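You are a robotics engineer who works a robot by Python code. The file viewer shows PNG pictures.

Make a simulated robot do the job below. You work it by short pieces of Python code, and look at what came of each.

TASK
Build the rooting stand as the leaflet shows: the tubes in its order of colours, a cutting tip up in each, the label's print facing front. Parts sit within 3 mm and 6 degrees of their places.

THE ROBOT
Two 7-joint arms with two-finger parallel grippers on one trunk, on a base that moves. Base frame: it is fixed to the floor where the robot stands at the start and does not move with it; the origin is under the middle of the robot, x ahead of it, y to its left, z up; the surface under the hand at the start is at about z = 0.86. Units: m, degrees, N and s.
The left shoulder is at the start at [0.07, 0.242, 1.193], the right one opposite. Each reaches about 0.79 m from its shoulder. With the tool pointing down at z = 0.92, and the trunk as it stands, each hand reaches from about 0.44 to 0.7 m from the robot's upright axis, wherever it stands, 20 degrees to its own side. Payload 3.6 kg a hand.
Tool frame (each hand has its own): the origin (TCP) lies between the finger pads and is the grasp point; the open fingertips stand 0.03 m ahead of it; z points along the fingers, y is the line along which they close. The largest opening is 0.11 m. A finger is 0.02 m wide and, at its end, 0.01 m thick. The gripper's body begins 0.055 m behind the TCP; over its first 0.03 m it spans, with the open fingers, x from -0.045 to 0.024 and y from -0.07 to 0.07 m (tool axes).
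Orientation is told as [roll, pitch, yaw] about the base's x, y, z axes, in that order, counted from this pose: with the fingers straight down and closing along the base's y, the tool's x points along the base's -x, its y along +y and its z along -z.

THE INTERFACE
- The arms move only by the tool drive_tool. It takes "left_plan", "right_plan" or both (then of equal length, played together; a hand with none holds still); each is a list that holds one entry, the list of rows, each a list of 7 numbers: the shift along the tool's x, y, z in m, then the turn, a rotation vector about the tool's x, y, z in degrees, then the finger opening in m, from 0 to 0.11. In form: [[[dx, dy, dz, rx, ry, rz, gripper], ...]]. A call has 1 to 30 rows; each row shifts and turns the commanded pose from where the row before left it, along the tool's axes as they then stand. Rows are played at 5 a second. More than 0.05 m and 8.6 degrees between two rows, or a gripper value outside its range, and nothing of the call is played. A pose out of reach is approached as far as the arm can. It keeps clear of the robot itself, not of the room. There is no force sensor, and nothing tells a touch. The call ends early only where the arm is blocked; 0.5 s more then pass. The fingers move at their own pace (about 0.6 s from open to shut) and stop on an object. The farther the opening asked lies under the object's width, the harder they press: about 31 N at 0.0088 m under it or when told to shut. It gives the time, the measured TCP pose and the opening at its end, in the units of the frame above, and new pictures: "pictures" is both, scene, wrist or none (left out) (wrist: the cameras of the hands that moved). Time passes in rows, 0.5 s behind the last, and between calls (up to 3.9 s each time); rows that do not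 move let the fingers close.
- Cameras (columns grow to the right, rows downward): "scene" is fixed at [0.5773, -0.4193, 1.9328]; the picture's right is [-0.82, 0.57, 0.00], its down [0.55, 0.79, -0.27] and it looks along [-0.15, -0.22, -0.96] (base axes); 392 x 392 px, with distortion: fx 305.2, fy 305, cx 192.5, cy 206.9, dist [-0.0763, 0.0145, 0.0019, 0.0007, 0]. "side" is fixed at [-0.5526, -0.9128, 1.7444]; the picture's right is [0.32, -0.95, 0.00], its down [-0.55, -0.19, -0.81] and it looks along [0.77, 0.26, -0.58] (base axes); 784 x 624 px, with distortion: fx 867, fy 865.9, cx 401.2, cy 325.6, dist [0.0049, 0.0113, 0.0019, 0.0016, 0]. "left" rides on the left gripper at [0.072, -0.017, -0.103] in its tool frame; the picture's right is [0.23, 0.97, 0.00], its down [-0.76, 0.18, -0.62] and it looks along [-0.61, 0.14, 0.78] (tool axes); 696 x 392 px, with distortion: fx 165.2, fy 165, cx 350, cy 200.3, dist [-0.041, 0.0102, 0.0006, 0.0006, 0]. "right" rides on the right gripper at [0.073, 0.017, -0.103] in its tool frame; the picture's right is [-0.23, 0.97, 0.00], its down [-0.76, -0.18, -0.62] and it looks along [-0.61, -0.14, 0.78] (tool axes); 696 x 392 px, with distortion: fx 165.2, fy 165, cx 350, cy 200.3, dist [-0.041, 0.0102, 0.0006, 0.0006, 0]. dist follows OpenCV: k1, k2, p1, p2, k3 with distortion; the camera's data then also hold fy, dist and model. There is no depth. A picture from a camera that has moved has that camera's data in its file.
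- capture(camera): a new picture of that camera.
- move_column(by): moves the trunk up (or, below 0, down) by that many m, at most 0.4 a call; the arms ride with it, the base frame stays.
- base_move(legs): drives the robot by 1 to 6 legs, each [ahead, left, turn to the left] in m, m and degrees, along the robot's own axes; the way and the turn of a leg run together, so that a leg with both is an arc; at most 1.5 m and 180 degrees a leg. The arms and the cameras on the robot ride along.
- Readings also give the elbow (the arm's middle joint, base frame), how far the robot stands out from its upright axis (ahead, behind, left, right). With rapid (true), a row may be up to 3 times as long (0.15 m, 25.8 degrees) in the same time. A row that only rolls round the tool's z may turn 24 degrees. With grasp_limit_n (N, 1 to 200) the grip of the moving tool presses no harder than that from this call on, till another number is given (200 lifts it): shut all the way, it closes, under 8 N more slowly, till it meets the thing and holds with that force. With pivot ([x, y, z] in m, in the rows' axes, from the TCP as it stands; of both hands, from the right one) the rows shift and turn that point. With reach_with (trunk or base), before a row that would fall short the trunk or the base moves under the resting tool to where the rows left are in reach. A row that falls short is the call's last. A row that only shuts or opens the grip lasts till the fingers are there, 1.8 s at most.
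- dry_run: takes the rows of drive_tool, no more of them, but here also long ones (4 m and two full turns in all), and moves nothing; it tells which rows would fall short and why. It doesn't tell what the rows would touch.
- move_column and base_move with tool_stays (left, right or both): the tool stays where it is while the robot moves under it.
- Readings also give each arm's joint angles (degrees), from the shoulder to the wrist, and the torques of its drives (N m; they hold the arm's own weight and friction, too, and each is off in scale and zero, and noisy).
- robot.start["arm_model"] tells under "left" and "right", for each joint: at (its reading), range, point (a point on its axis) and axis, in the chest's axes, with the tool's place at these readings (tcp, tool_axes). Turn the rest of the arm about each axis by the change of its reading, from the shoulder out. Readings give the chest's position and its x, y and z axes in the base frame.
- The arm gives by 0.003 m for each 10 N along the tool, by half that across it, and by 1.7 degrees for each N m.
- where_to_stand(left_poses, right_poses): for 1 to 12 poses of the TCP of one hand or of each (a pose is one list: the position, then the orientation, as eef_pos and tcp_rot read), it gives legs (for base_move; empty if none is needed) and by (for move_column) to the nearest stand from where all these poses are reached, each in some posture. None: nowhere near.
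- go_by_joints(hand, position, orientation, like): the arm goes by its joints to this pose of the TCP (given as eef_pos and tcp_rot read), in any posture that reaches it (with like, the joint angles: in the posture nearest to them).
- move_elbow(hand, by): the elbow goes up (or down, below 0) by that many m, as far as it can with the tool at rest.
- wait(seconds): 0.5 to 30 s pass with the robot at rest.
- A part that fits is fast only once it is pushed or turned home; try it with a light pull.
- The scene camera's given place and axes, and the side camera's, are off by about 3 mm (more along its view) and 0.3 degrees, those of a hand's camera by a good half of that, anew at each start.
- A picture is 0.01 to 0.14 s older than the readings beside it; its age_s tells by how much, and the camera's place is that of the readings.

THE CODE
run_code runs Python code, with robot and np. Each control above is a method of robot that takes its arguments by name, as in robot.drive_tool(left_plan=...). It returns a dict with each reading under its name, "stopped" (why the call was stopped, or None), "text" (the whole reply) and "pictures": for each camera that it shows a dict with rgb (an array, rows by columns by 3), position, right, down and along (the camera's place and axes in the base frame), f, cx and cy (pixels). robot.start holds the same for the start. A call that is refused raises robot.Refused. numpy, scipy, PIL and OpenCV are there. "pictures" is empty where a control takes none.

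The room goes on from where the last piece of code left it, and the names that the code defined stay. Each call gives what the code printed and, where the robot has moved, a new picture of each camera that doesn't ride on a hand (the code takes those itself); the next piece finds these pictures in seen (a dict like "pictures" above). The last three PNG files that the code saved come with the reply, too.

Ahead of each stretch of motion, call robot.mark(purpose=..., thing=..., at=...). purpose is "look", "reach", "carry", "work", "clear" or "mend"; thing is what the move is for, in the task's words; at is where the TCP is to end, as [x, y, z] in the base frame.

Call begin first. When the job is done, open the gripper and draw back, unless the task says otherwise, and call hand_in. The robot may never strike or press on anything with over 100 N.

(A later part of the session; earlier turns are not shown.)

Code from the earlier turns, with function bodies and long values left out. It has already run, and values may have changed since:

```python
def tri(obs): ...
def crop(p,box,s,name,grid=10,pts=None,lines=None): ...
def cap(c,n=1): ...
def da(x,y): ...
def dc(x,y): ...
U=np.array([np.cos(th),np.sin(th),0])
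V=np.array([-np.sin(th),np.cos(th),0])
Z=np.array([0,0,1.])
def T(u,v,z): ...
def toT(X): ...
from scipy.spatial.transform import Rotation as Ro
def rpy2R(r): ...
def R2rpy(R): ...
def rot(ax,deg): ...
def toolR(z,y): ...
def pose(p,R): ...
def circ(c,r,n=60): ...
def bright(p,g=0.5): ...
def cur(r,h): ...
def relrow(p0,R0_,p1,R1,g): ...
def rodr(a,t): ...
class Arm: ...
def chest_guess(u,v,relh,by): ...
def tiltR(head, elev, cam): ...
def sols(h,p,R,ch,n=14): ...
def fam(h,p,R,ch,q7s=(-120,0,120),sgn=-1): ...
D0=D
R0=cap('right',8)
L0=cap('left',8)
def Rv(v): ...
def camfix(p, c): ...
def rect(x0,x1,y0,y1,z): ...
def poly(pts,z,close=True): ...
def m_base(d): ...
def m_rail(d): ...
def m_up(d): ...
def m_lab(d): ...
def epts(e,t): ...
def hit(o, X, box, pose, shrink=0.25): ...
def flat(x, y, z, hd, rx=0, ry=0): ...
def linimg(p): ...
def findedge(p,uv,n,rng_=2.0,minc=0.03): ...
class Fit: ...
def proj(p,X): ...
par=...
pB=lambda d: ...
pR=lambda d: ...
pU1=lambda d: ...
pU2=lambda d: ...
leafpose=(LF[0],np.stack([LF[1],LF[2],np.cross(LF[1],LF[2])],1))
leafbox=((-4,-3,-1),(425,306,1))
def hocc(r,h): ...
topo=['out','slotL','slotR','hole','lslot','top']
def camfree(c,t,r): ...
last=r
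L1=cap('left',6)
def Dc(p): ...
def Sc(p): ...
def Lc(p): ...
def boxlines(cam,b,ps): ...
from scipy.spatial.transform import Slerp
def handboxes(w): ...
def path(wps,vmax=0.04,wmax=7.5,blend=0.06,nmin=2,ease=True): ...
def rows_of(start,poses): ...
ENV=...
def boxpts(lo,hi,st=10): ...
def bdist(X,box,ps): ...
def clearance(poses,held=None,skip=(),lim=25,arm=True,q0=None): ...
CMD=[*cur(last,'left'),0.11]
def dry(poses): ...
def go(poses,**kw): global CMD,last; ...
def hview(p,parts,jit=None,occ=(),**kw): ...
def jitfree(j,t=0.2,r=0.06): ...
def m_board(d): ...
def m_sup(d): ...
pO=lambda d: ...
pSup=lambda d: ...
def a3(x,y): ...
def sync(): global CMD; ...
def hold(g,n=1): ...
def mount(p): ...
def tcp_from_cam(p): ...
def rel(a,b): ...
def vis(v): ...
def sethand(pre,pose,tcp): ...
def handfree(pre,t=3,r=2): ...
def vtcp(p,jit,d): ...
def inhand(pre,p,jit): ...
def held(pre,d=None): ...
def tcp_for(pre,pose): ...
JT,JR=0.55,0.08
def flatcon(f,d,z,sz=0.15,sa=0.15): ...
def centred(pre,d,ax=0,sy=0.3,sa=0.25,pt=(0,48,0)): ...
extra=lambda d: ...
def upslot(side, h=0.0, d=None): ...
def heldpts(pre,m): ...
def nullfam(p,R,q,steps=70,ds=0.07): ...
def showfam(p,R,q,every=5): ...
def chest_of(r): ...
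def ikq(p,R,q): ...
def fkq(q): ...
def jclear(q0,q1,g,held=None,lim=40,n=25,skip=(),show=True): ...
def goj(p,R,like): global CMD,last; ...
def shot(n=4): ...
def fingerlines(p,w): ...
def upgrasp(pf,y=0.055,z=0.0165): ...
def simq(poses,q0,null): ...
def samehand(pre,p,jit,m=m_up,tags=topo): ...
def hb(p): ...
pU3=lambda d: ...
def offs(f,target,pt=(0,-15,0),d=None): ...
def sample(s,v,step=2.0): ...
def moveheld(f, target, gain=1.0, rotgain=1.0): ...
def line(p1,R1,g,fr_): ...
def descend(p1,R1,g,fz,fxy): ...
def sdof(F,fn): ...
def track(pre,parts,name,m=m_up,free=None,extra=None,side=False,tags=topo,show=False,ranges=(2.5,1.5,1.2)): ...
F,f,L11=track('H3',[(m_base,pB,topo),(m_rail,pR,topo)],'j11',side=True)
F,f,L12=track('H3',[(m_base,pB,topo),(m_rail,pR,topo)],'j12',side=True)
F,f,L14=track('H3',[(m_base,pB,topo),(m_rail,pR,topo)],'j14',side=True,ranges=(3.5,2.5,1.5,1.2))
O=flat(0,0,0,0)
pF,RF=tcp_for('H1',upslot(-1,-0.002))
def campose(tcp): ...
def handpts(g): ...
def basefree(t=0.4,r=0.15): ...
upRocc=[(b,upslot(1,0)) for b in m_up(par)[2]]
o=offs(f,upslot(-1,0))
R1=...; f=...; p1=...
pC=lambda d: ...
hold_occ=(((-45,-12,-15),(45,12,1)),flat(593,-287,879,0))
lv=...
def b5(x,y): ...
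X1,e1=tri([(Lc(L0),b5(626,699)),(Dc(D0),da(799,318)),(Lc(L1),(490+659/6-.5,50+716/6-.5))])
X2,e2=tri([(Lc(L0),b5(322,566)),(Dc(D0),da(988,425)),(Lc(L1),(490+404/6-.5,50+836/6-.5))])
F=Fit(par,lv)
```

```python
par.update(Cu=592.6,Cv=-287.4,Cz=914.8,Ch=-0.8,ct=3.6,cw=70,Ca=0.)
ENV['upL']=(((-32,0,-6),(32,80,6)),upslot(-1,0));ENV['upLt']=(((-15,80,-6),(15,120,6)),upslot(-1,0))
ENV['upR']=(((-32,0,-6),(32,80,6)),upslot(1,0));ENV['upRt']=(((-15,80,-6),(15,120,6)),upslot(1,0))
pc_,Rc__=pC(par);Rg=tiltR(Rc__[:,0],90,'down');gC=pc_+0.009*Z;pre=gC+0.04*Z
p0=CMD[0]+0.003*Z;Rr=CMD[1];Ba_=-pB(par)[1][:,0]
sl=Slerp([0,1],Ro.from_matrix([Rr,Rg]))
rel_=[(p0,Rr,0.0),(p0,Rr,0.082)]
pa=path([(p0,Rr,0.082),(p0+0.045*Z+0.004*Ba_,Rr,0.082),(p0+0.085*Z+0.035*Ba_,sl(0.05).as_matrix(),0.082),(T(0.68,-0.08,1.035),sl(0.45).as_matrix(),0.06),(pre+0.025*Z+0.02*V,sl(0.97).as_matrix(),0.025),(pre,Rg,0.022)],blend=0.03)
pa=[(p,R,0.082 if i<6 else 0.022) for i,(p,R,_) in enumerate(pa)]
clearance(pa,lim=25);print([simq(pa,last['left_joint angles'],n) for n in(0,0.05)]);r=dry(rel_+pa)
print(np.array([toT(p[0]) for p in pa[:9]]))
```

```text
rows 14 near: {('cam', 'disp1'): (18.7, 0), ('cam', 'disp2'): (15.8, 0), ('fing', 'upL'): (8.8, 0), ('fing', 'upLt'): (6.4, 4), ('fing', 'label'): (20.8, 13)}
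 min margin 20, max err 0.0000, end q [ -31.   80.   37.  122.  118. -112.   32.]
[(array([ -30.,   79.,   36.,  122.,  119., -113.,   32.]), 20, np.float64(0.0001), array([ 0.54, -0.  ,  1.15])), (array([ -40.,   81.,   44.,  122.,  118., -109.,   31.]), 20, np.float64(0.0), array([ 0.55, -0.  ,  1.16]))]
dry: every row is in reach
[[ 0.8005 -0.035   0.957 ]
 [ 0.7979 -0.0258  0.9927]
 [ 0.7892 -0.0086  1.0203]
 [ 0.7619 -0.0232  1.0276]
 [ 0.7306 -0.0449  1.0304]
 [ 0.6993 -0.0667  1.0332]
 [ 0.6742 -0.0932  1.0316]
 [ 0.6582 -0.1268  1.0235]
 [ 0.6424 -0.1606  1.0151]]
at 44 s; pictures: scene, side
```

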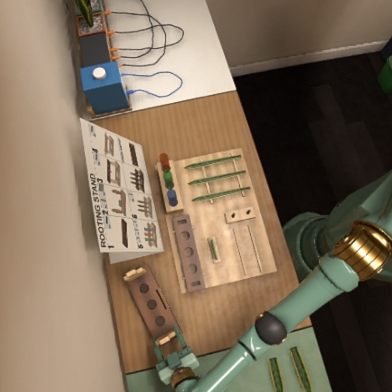

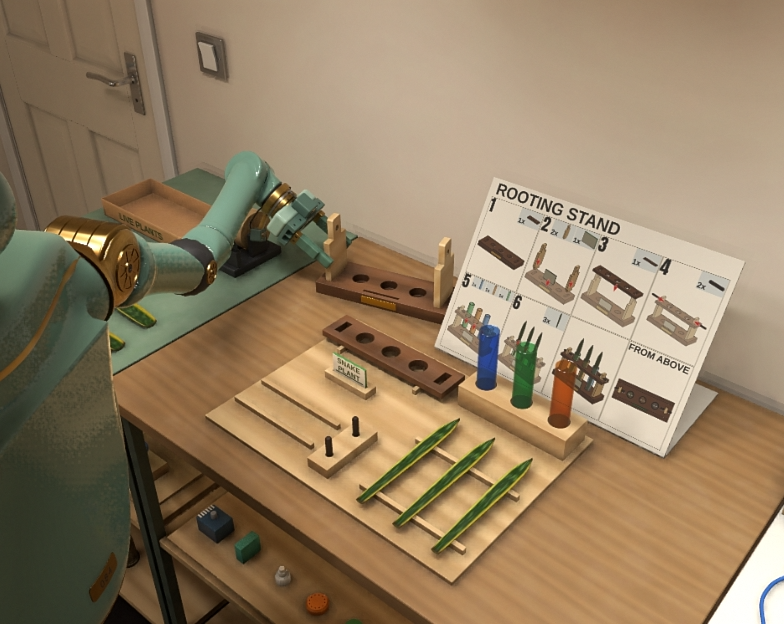

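```python
def dense(poses,k=3,g=None):
    out=[];prev=CMD
    for p,R,gg in poses:
        sl_=Slerp([0,1],Ro.from_matrix([prev[1],R]))
        for s in np.arange(1,k+1)/k:out.append((prev[0]+(p-prev[0])*s,sl_(s).as_matrix(),gg if g is None else g))
        prev=(p,R)
    return out
pa=path([(p0,Rr,0.082),(p0+0.05*Z+0.006*Ba_,Rr,0.082),(p0+0.115*Z+0.035*Ba_,sl(0.05).as_matrix(),0.082),(T(0.68,-0.07,1.06),sl(0.45).as_matrix(),0.06),(pre+0.025*Z+0.02*V,sl(0.97).as_matrix(),0.025),(pre,Rg,0.022)],blend=0.03)
pa=[(p,R,0.082 if i<7 else 0.022) for i,(p,R,_) in enumerate(pa)]
clearance(dense(pa),lim=25);r=dry(rel_+pa)
if 'every row' in r['text']:
    robot.mark(purpose='clear',thing='second upright',at=list(p0+0.115*Z+0.035*Ba_))
    go(rel_)
    robot.mark(purpose='reach',thing='label',at=list(gC))
    go(pa)
    L21=shot();D21=cap('side',4)
    vL21=hview(L21,[(m_rail,pR,topo),(m_lab,pC,['top','side'])],'j21_',occ=[hold_occ])
    F=Fit(par,[vL21]);F.draw(0,(230,60,520,250),4.6,'a.png');crop(L21,(290,110,400,220),10,'b.png')
```

```text
rows 45 near: {('cam', 'disp1'): (10.5, 0), ('cam', 'disp2'): (14.1, 4), ('cam', 'disp3'): (18.5, 0), ('fing', 'upL'): (8.8, 0), ('fing', 'label'): (20.8, 44)}
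 min margin 19, max err 0.0000, end q [ -27.   79.   34.  122.  119. -114.   33.]
dry: every row is in reach
t=45.1 stopped: None | tcpT [801.  -37.5 940.4] err [ 0.  -1.1  0.5] [0.21 0.08 0.14] w 0.082 q [4.1, 52.2, 88.1, 48.7, 110.5, -132.9, -38.5] tq [-0.29, 25.84, 1.83, 6.06, 0.86, 0.64, 0.03] el [ 0.5  -0.03  1.02] chest z 1.1952
t=48.5 stopped: None | tcpT [ 593.4 -288.4  967.4] err [ 0.8 -1.   3.6] [ 0.4  -0.01 -0.2 ] w 0.0225 q [-43.7, 82.3, 47.9, 121.5, 118.6, -108.7, 30.3] tq [4.1, 10.47, 9.09, 1.49, -0.03, -0.09, 0.0] el [ 0.55 -0.    1.16] chest z 1.1951
at 48 s; pictures: scene, side, a.png, b.png
```

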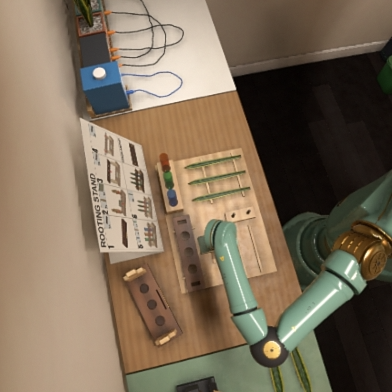

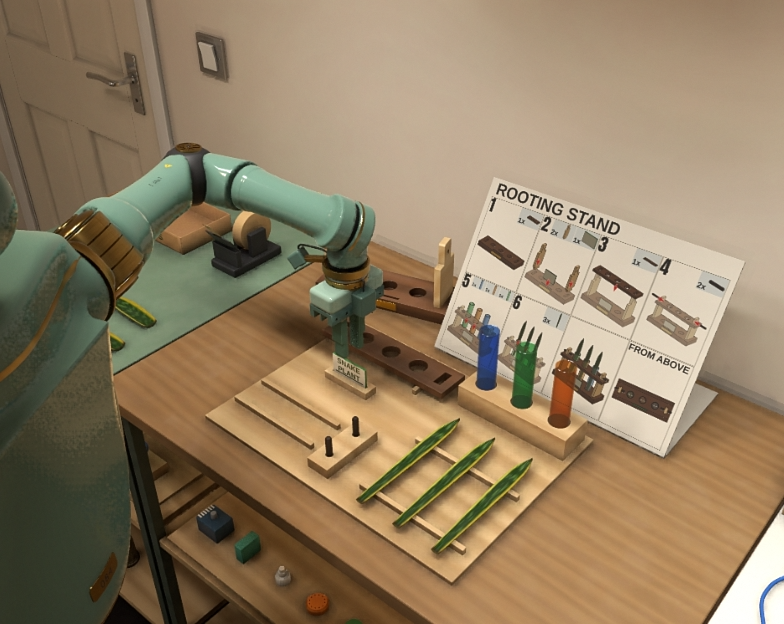

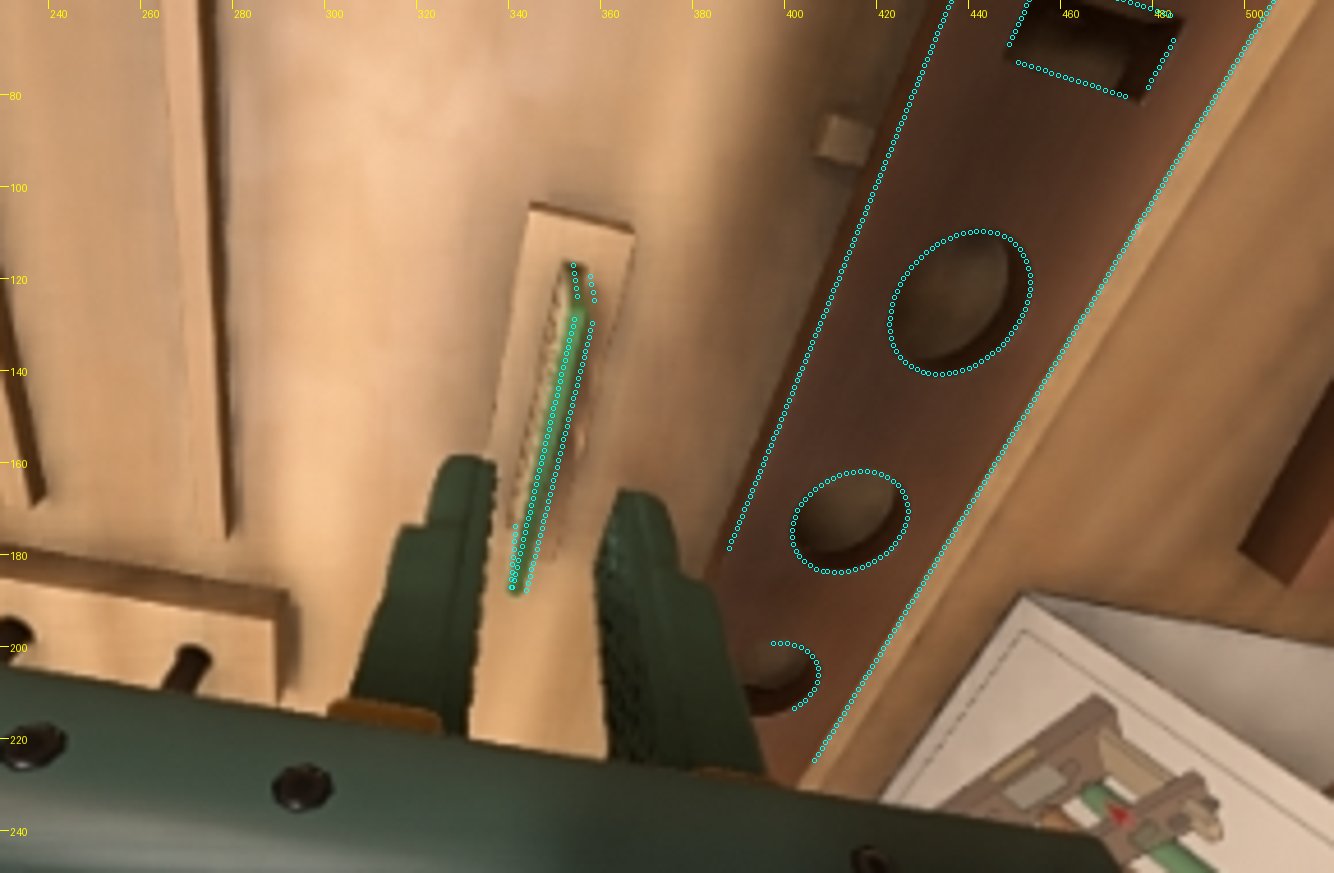

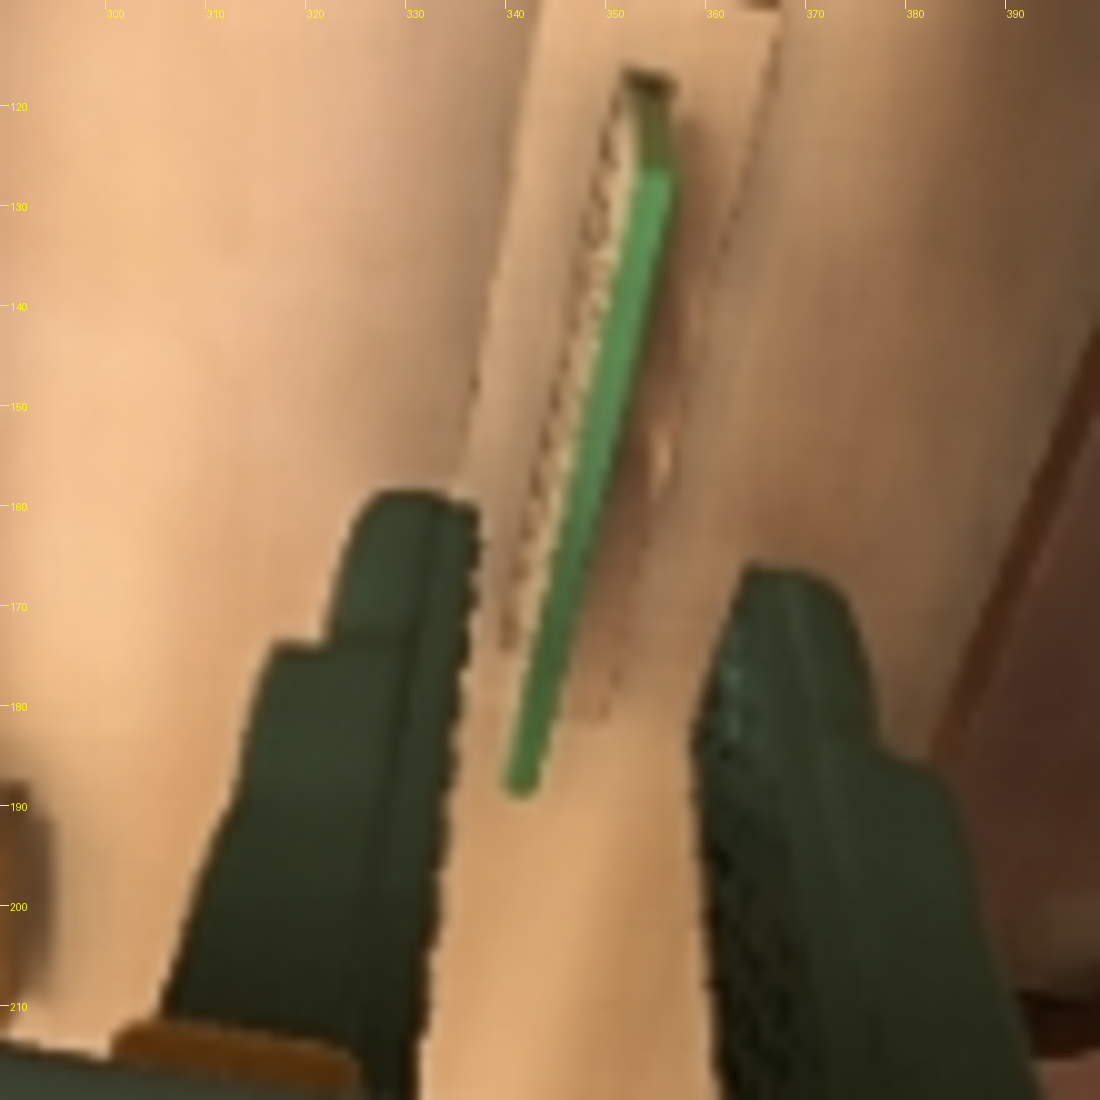

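```python
vL21r=hview(L21,[(m_rail,pR,topo)],'j21_',minc=0.02,gfull=0.07)
Fit(par,[vL21r]).run(jitfree('j21_',JT,JR),ranges=(2.5,1.5,1.2))
vL21=hview(L21,[(m_lab,pC,['top'])],'j21_')
par.update(Cu=591.9,Ch=0)
lv[0]['parts']=[(m_lab,pC,[0,6])]
F=Fit(par,[vL21,lv[0]]);F.run({'Cu':(None,3),'Cv':(None,0.5),'Cz':(None,0.5),'Ch':(0,1),'ct':(3.6,0.7)},ranges=(1.5,1.2,1.0))
F.draw(0,(290,110,400,220),10,'b.png')
tv=vtcp(L21,'j21_',par);print('vision tcp err',toT(tv[0]-CMD[0])*1e3,toT(np.degrees(Ro.from_matrix(tv[1]@CMD[1].T).as_rotvec())))
```

```text
j21_0=0.19(0.23) j21_1=0.09(0.28) j21_2=0.09(0.22) j21_3=-0.04(0.06) j21_4=0.00(0.06) j21_5=-0.07(0.06)
views: [(333, 0.12)]
Cu=591.54(0.08) Cv=-287.66(0.26) Cz=914.92(0.25) Ch=0.00(0.19) ct=3.50(0.14)
views: [(60, 0.13), (25, 0.1)]
vision tcp err [ 0.4627 -1.4471  1.383 ] [ 0.3338 -0.0811 -0.2364]
at 48 s; pictures: b.png
```

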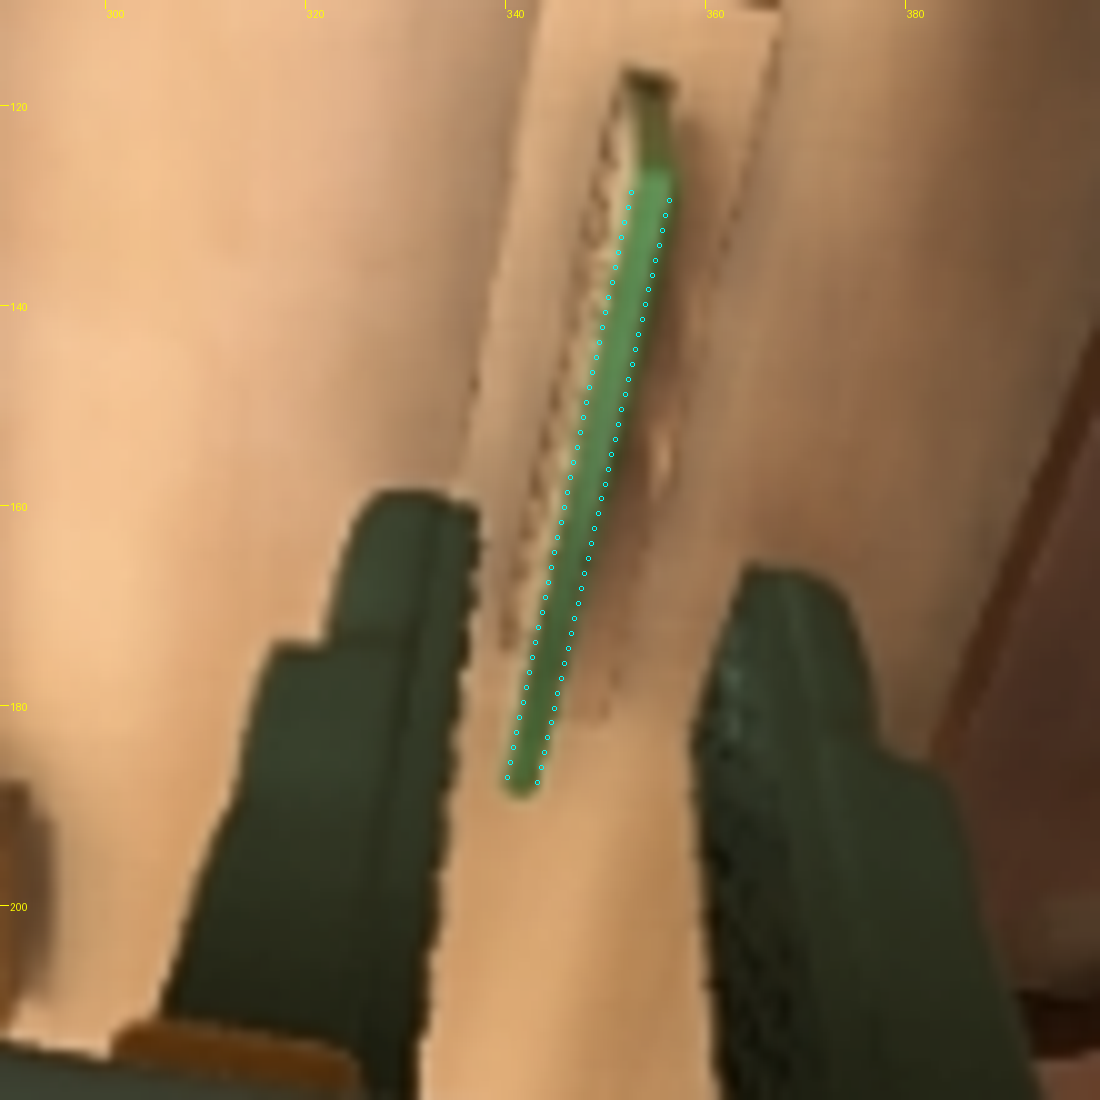

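```python
def rebase(tv,gain=1.0):
    # take the seen pose as the present commanded one
    global CMD
    dR=Rv(Ro.from_matrix(tv[1]@CMD[1].T).as_rotvec()*gain);CMD=[CMD[0]+(tv[0]-CMD[0])*gain,dR@CMD[1],CMD[2]]
rebase(tv,0.8)
pc_,Rc__=pC(par);Rg=tiltR(Rc__[:,0],90,'down');gC=pc_+0.009*Z
go(descend(gC,Rg,0.022,(0.2,0.55,0.85,1),(0.5,0.9,1,1)))
L22=shot();vL22r=hview(L22,[(m_rail,pR,topo)],'j22_',minc=0.02,gfull=0.07)
Fit(par,[vL22r]).run(jitfree('j22_',JT,JR),ranges=(2.5,1.5,1.2))
tv=vtcp(L22,'j22_',par);e=toT(tv[0]-gC)*1e3;print('err',e)
pg=CMD[0]-U*e[0]*1e-3*0.7 if abs(e[0])>0.5 else CMD[0]
go([(pg,CMD[1],0.008),(pg,CMD[1],0.0),(pg,CMD[1],0.0)])
L23=shot();D23=cap('side',4)
crop(L23,(290,80,420,220),9,'a.png');crop(D23,(310,320,400,410),11,'b.png')
```

```text
t=49.7 stopped: None | tcpT [ 591.5 -288.3  922.8] err [-0.1 -0.7 -1.1] [-0.1  0.1 -0. ] w 0.0225 q [-45.1, 83.1, 40.3, 120.3, 109.4, -97.1, 26.4] tq [3.67, 11.37, 8.57, 1.44, -0.04, 0.02, 0.02] el [ 0.55 -0.01  1.16] chest z 1.1951
j22_0=0.05(0.17) j22_1=0.33(0.24) j22_2=0.75(0.17) j22_3=-0.09(0.06) j22_4=-0.13(0.06) j22_5=-0.02(0.06)
views: [(401, 0.12)]
err [-0.4508 -0.5252 -1.7781]
t=50.6 stopped: None | tcpT [ 591.8 -288.7  922.9] err [ 0.2 -1.1 -1. ] [-0.   0.1 -0. ] w 0.0027 q [-45.0, 83.2, 40.3, 120.2, 109.4, -97.0, 26.3] tq [3.85, 11.46, 8.66, 1.62, 0.06, -0.06, 0.03] el [ 0.55 -0.01  1.16] chest z 1.1951
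at 51 s; pictures: scene, side, a.png, b.png
```

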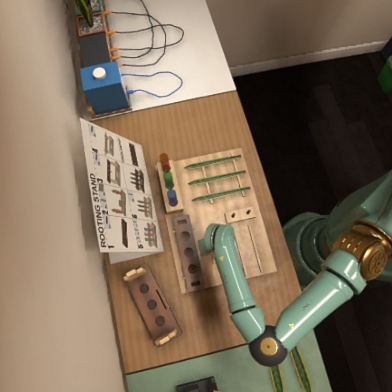

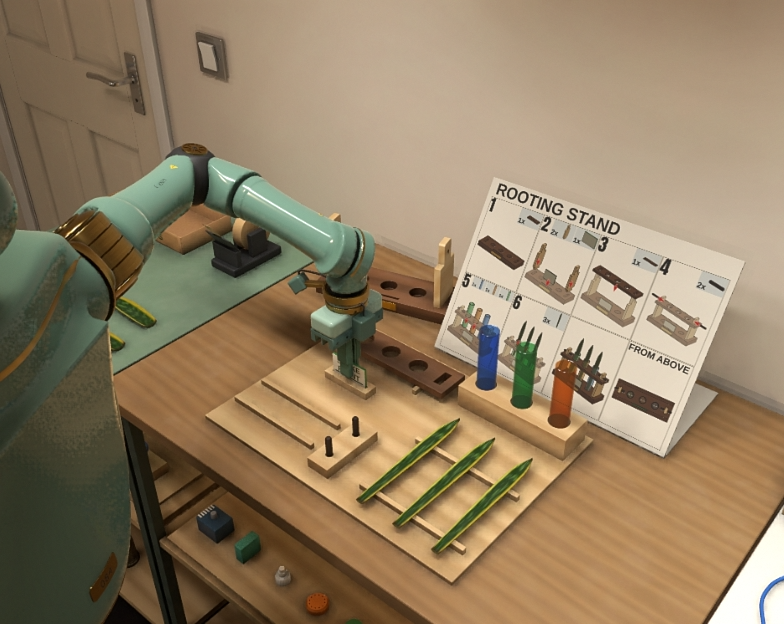

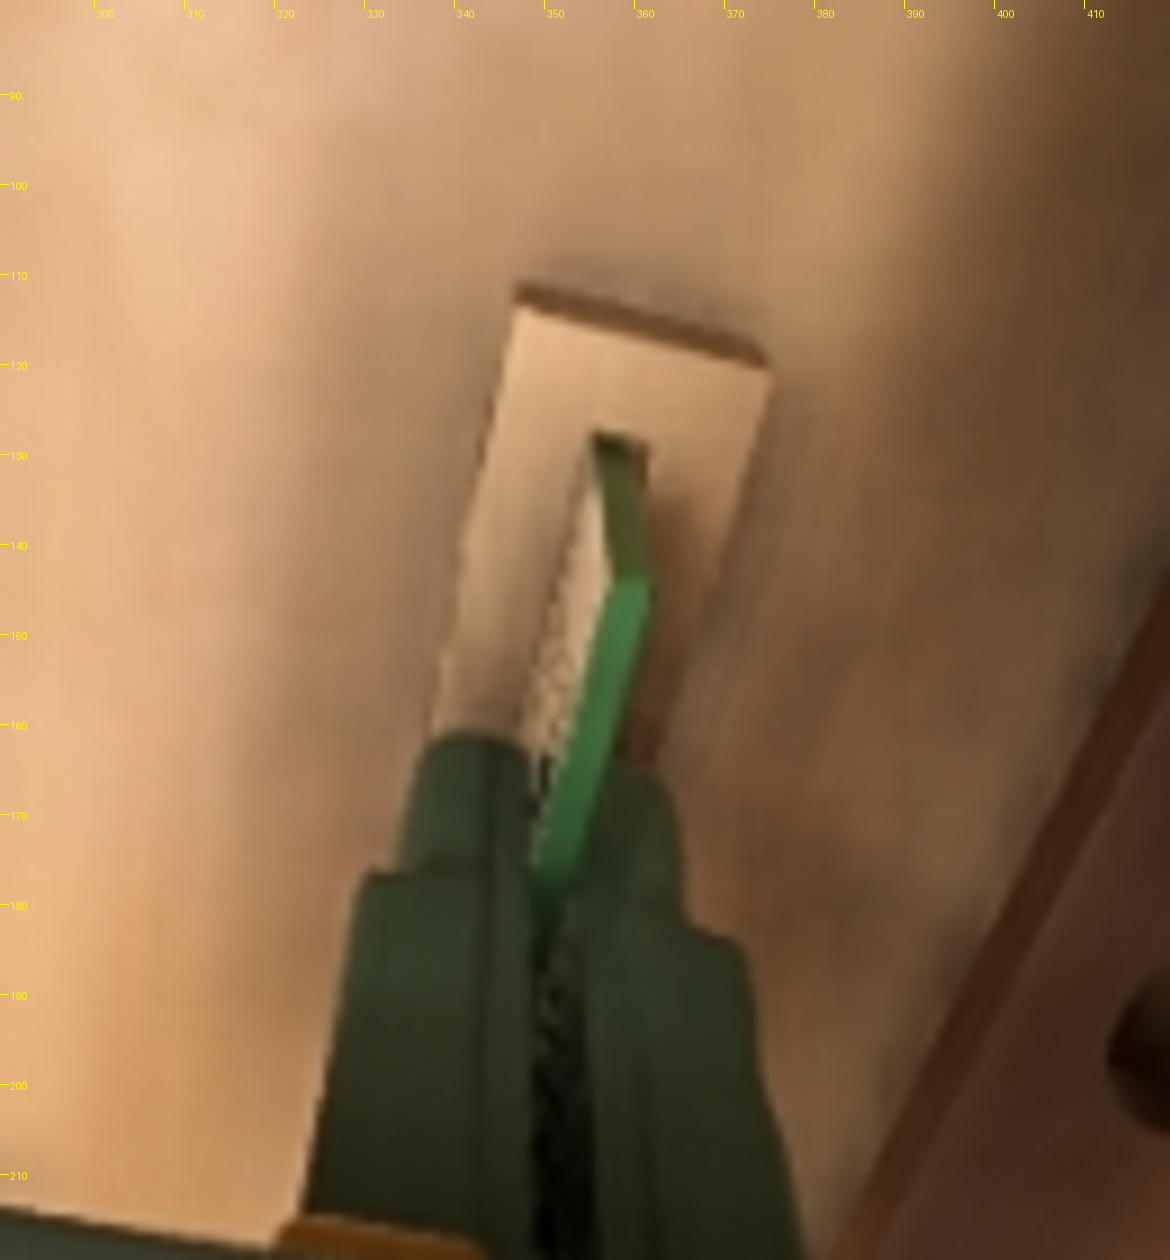

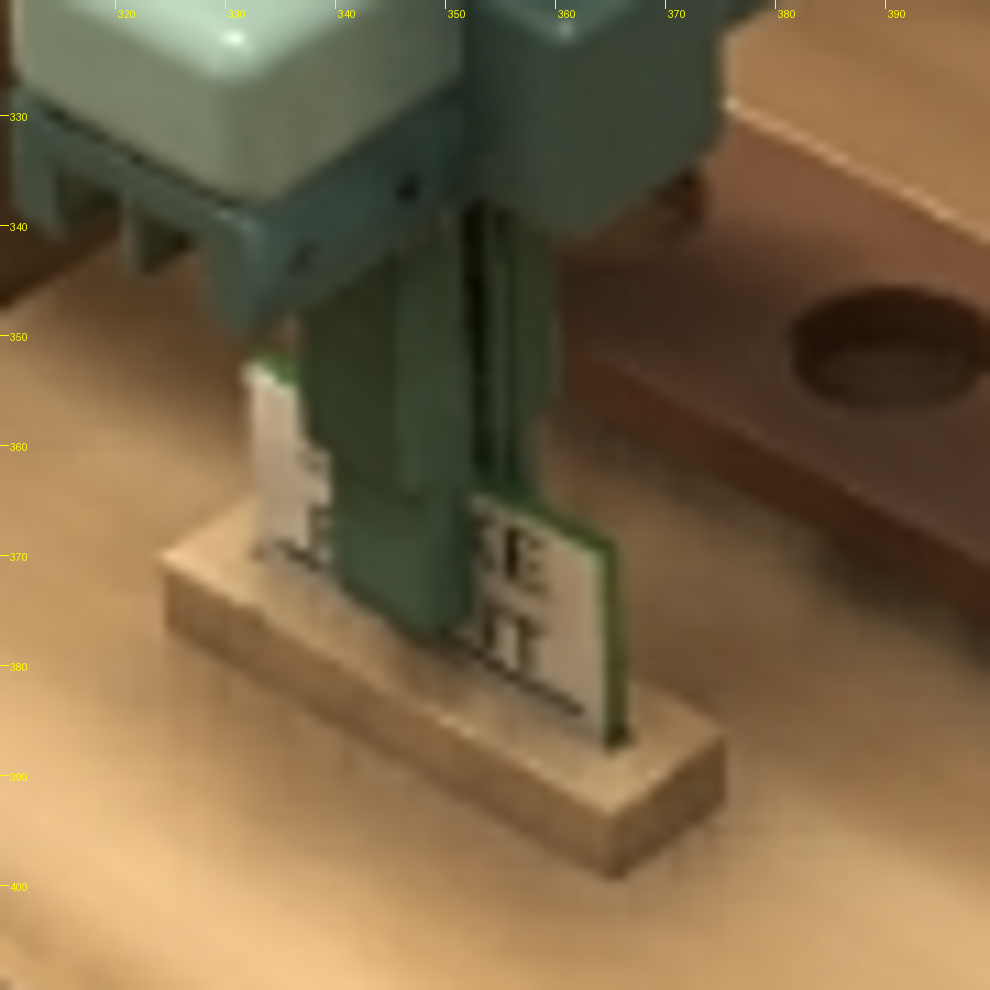

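```python
vL23r=hview(L23,[(m_rail,pR,topo)],'j23_',minc=0.02,gfull=0.07)
Fit(par,[vL23r]).run(jitfree('j23_',JT,JR),ranges=(2.5,1.5,1.2))
tv=vtcp(L23,'j23_',par);sethand('HC',pC(par),tv);par['HCy']=0.;print(held('HC'))
par['ch']=47
def labslot(h=0.0,d=None):
    # label pose with its bottom edge h above the base's top
    d=d or par;p,R=pB(d);return p+R@np.array([0,d['lb']*1e-3,h+d['ch']*1e-3]),R
ENV.pop('label');ENV['lhold']=(((242,579,860),(333,604,880)),O)
pT,RT=tcp_for('HC',labslot(0.012));sl=Slerp([0,1],Ro.from_matrix([CMD[1],RT]))
ps=[(CMD[0]+Z*h,CMD[1],0.0) for h in(0.005,0.016)]
ps+=path([ps[-1],(CMD[0]+0.055*Z,CMD[1],0),(pT+0.03*Z-0.03*U-0.015*V,sl(0.95).as_matrix(),0),(pT,RT,0)],blend=0.03,vmax=0.035)
clearance(dense(ps,g=0.003),held=heldpts('HC',m_lab),lim=25,skip=('table','tray','lhold'));r=dry(ps)
if 'every row' in r['text']:
    robot.mark(purpose='carry',thing='label',at=list(tcp_for('HC',labslot(-0.01))[0]))
    go(ps)
    L24=shot();D24=cap('side',6)
    upocc=[(b,upslot(s,0)) for b in m_up(par)[2] for s in(-1,1)]
    fC=inhand('HC',L24,'j24_')
    vL24=hview(L24,[(m_base,pB,topo),(m_lab,fC,None)],'j24_',occ=upocc,minc=0.02,gfull=0.07)
    vD24=dict(p=D24,cam='D',parts=[(m_lab,fC,None),(m_base,pB,None)],occ=hb(L24)+upocc+[(leafbox,leafpose)])
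    F=Fit(par,[vL24,vD24]);F.draw(0,(260,20,500,240),5.5,'a.png',g=0.7);crop(D24,(345,240,425,320),14,'b.png');crop(bright(L24,0.7),(325,100,385,190),14,'c.png')
```

```text
j23_0=-0.55(0.17) j23_1=-0.44(0.24) j23_2=1.23(0.17) j23_3=-0.11(0.06) j23_4=-0.11(0.06) j23_5=-0.14(0.06)
views: [(416, 0.13)]
(array([0.0009, 0.    , 0.0075]), array([[-1.    ,  0.0027, -0.0033],
       [ 0.0027,  1.    , -0.0027],
       [ 0.0033, -0.0027, -1.    ]]))
rows 39 near: {('held', 'base'): (12.7, 38)}
 min margin 22, max err 0.0000, end q [ -12.   81.   22.   69.  116. -108.   -3.]
dry: every row is in reach
t=53.7 stopped: None | tcpT [ 801.8 -164.8  946.4] err [-1.2  1.7 -2.4] [-0.08  0.23  0.23] w 0.0027 q [-35.5, 85.6, 37.1, 68.1, 120.6, -99.6, -7.5] tq [3.64, 19.17, 8.4, 0.46, 0.17, 0.02, 0.01] el [ 0.55 -0.02  1.18] chest z 1.1951
at 54 s; pictures: scene, side, a.png, b.png, c.png
```

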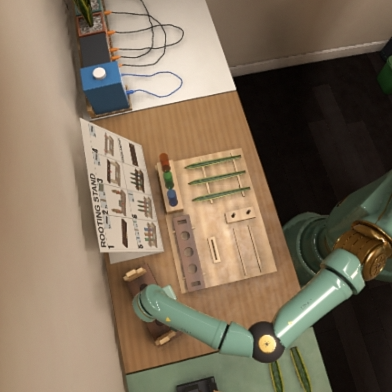

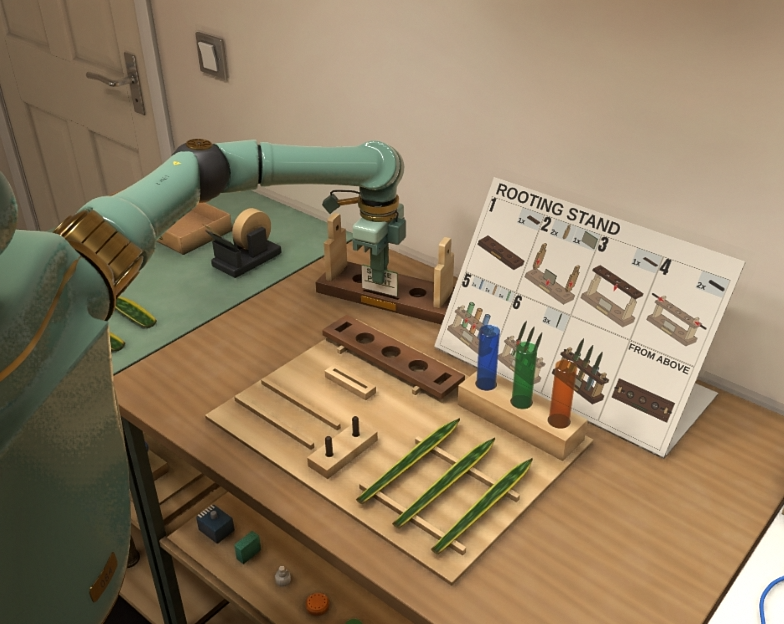

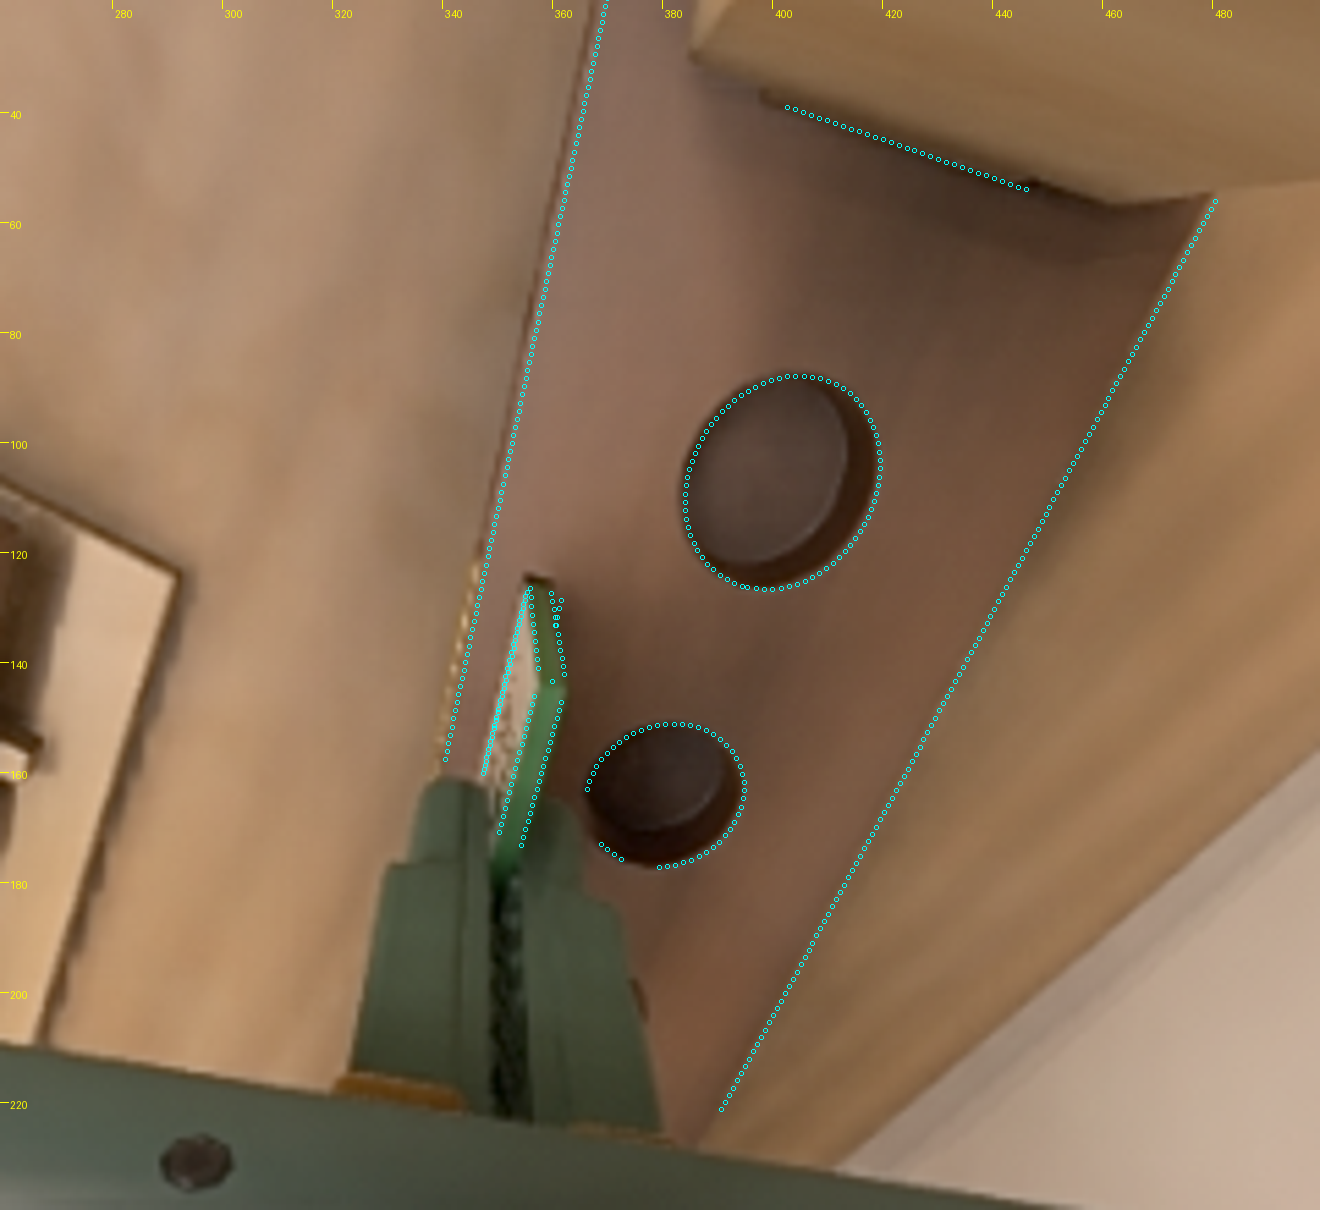

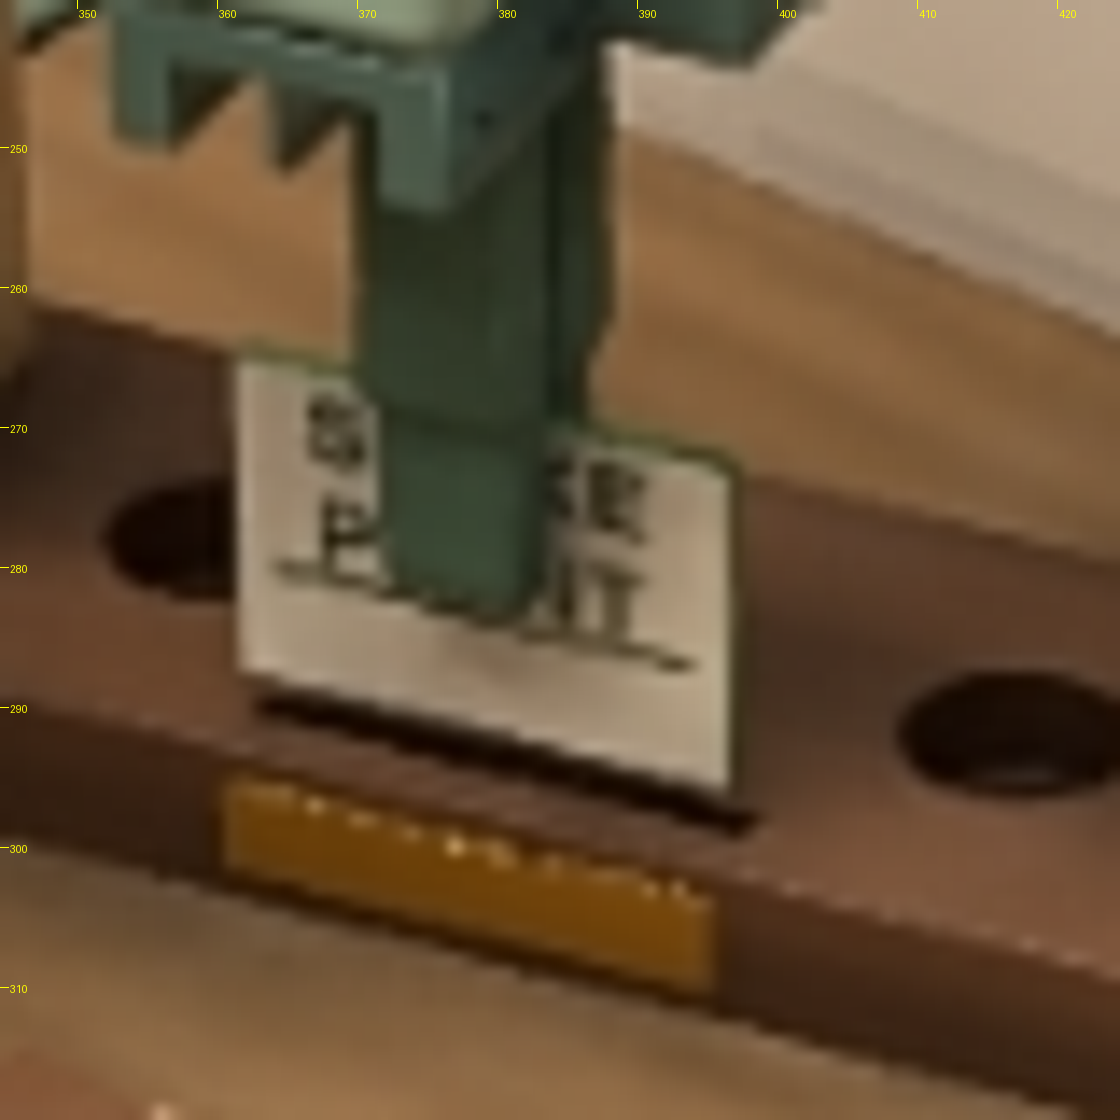

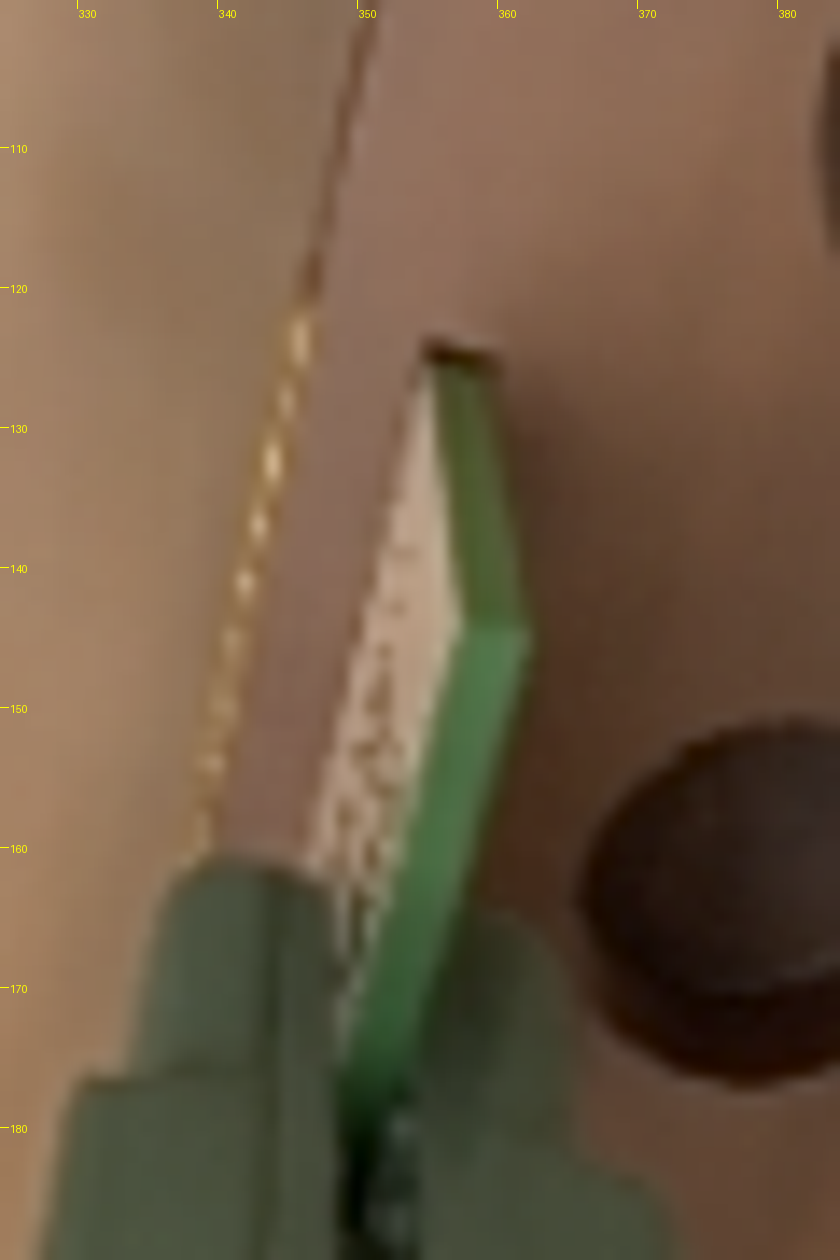

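```python
par['lw']=5.0;par['lb']=-33.9
Bsave={k:par[k] for k in('Bu','Bv','Bh')}
vs=[hview(L,[(m_base,pB,['out','hole','lslot'])],j,occ=[(b,upslot(1,0.002)) for b in m_up(par)[2]],minc=0.02,gfull=0.07) for L,j in((L11,'j11_'),(L12,'j12_'),(L14,'j14_'))]
F=Fit(par,vs);F.run({**jitfree('j11_',1,JR),**jitfree('j12_',1,JR),**jitfree('j14_',1,JR),'lw':(None,1),'lb':(None,1),'ll':(None,1)},ranges=(2.5,1.5,1.2))
F.draw(1,(280,0,350,70),14,'c.png',g=0.7)
vb=hview(L24,[(m_base,pB,['out','hole'])],'j24_',occ=upocc+[(((-36,-3,-48),(36,3,1)),fC(par))],minc=0.02,gfull=0.07)
Fit(par,[vb]).run(jitfree('j24_',JT,JR),ranges=(2.5,1.5,1.2))
par['ch']=48
vl=hview(L24,[(m_lab,fC,[0,2,3,4,5])],'j24_',minc=0.02,gfull=0.07)
vd=dict(p=D24,cam='D',parts=[(m_lab,fC,[0,4,6,8])],occ=hb(L24))
vdb=dict(p=D24,cam='D',parts=[(m_base,pB,['out','hole','bot'])],occ=hb(L24)+upocc+[(leafbox,leafpose),(((-37,-4,-50),(37,4,2)),fC(par))])
F=Fit(par,[vb,vl,vd,vdb]);F.run({**jitfree('j24_',JT,JR),**basefree(0.3,0.1),'HCx':(None,0.7),'HCy':(0,0.3),'HCz':(None,0.7),'HCa':(None,0.4),'HCb':(None,0.4),'HCc':(None,0.3),'ch':(48,1.5),'cw':(70,0.3),'ct':(3.5,0.15)},ranges=(2,1.5,1.0))
print(offs(fC,labslot(0),pt=(0,0,-par['ch'])))
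F.draw(1,(325,100,385,190),14,'a.png',g=0.7);F.draw(2,(345,240,425,320),14,'b.png')
```

```text
j11_0=-1.03(0.13) j11_1=-1.24(0.12) j11_2=0.43(0.12) j11_3=-0.01(0.06) j11_4=-0.02(0.06) j11_5=0.01(0.06) j12_0=-0.12(0.10) j12_1=-0.54(0.09) j12_2=0.84(0.08) j12_3=0.04(0.05) j12_4=-0.02(0.05) j12_5=-0.01(0.06) j14_0=-0.55(0.10) j14_1=-1.53(0.09) j14_2=0.13(0.08) j14_3=-0.03(0.05) j14_4=0.08(0.05) j14_5=-0.02(0.06) lw=5.30(0.03) lb=-34.17(0.03) ll=70.98(0.15)
views: [(252, 0.09), (354, 0.11), (351, 0.13)]
j24_0=0.76(0.22) j24_1=0.15(0.23) j24_2=0.47(0.23) j24_3=0.01(0.07) j24_4=0.01(0.07) j24_5=0.07(0.06)
views: [(251, 0.14)]
j24_0=0.34(0.26) j24_1=0.03(0.24) j24_2=0.42(0.24) j24_3=0.00(0.07) j24_4=0.01(0.07) j24_5=0.05(0.07) Bu=834.80(0.15) Bv=-156.62(0.17) Bh=15.89(0.06) Bz=882.24(0.09) HCx=0.25(0.17) HCy=0.10(0.12) HCz=7.64(0.32) HCa=0.45(0.22) HCb=0.09(0.25) HCc=-0.05(0.22) ch=47.96(0.35) cw=69.76(0.21) ct=3.52(0.08)
views: [(246, 0.13), (42, 0.12), (45, 0.07), (194, 0.13)]
(array([-1.049 , -1.1725,  6.996 ]), array([-0.5274,  0.0336,  0.1516]))
at 54 s; pictures: c.png, a.png, b.png
```

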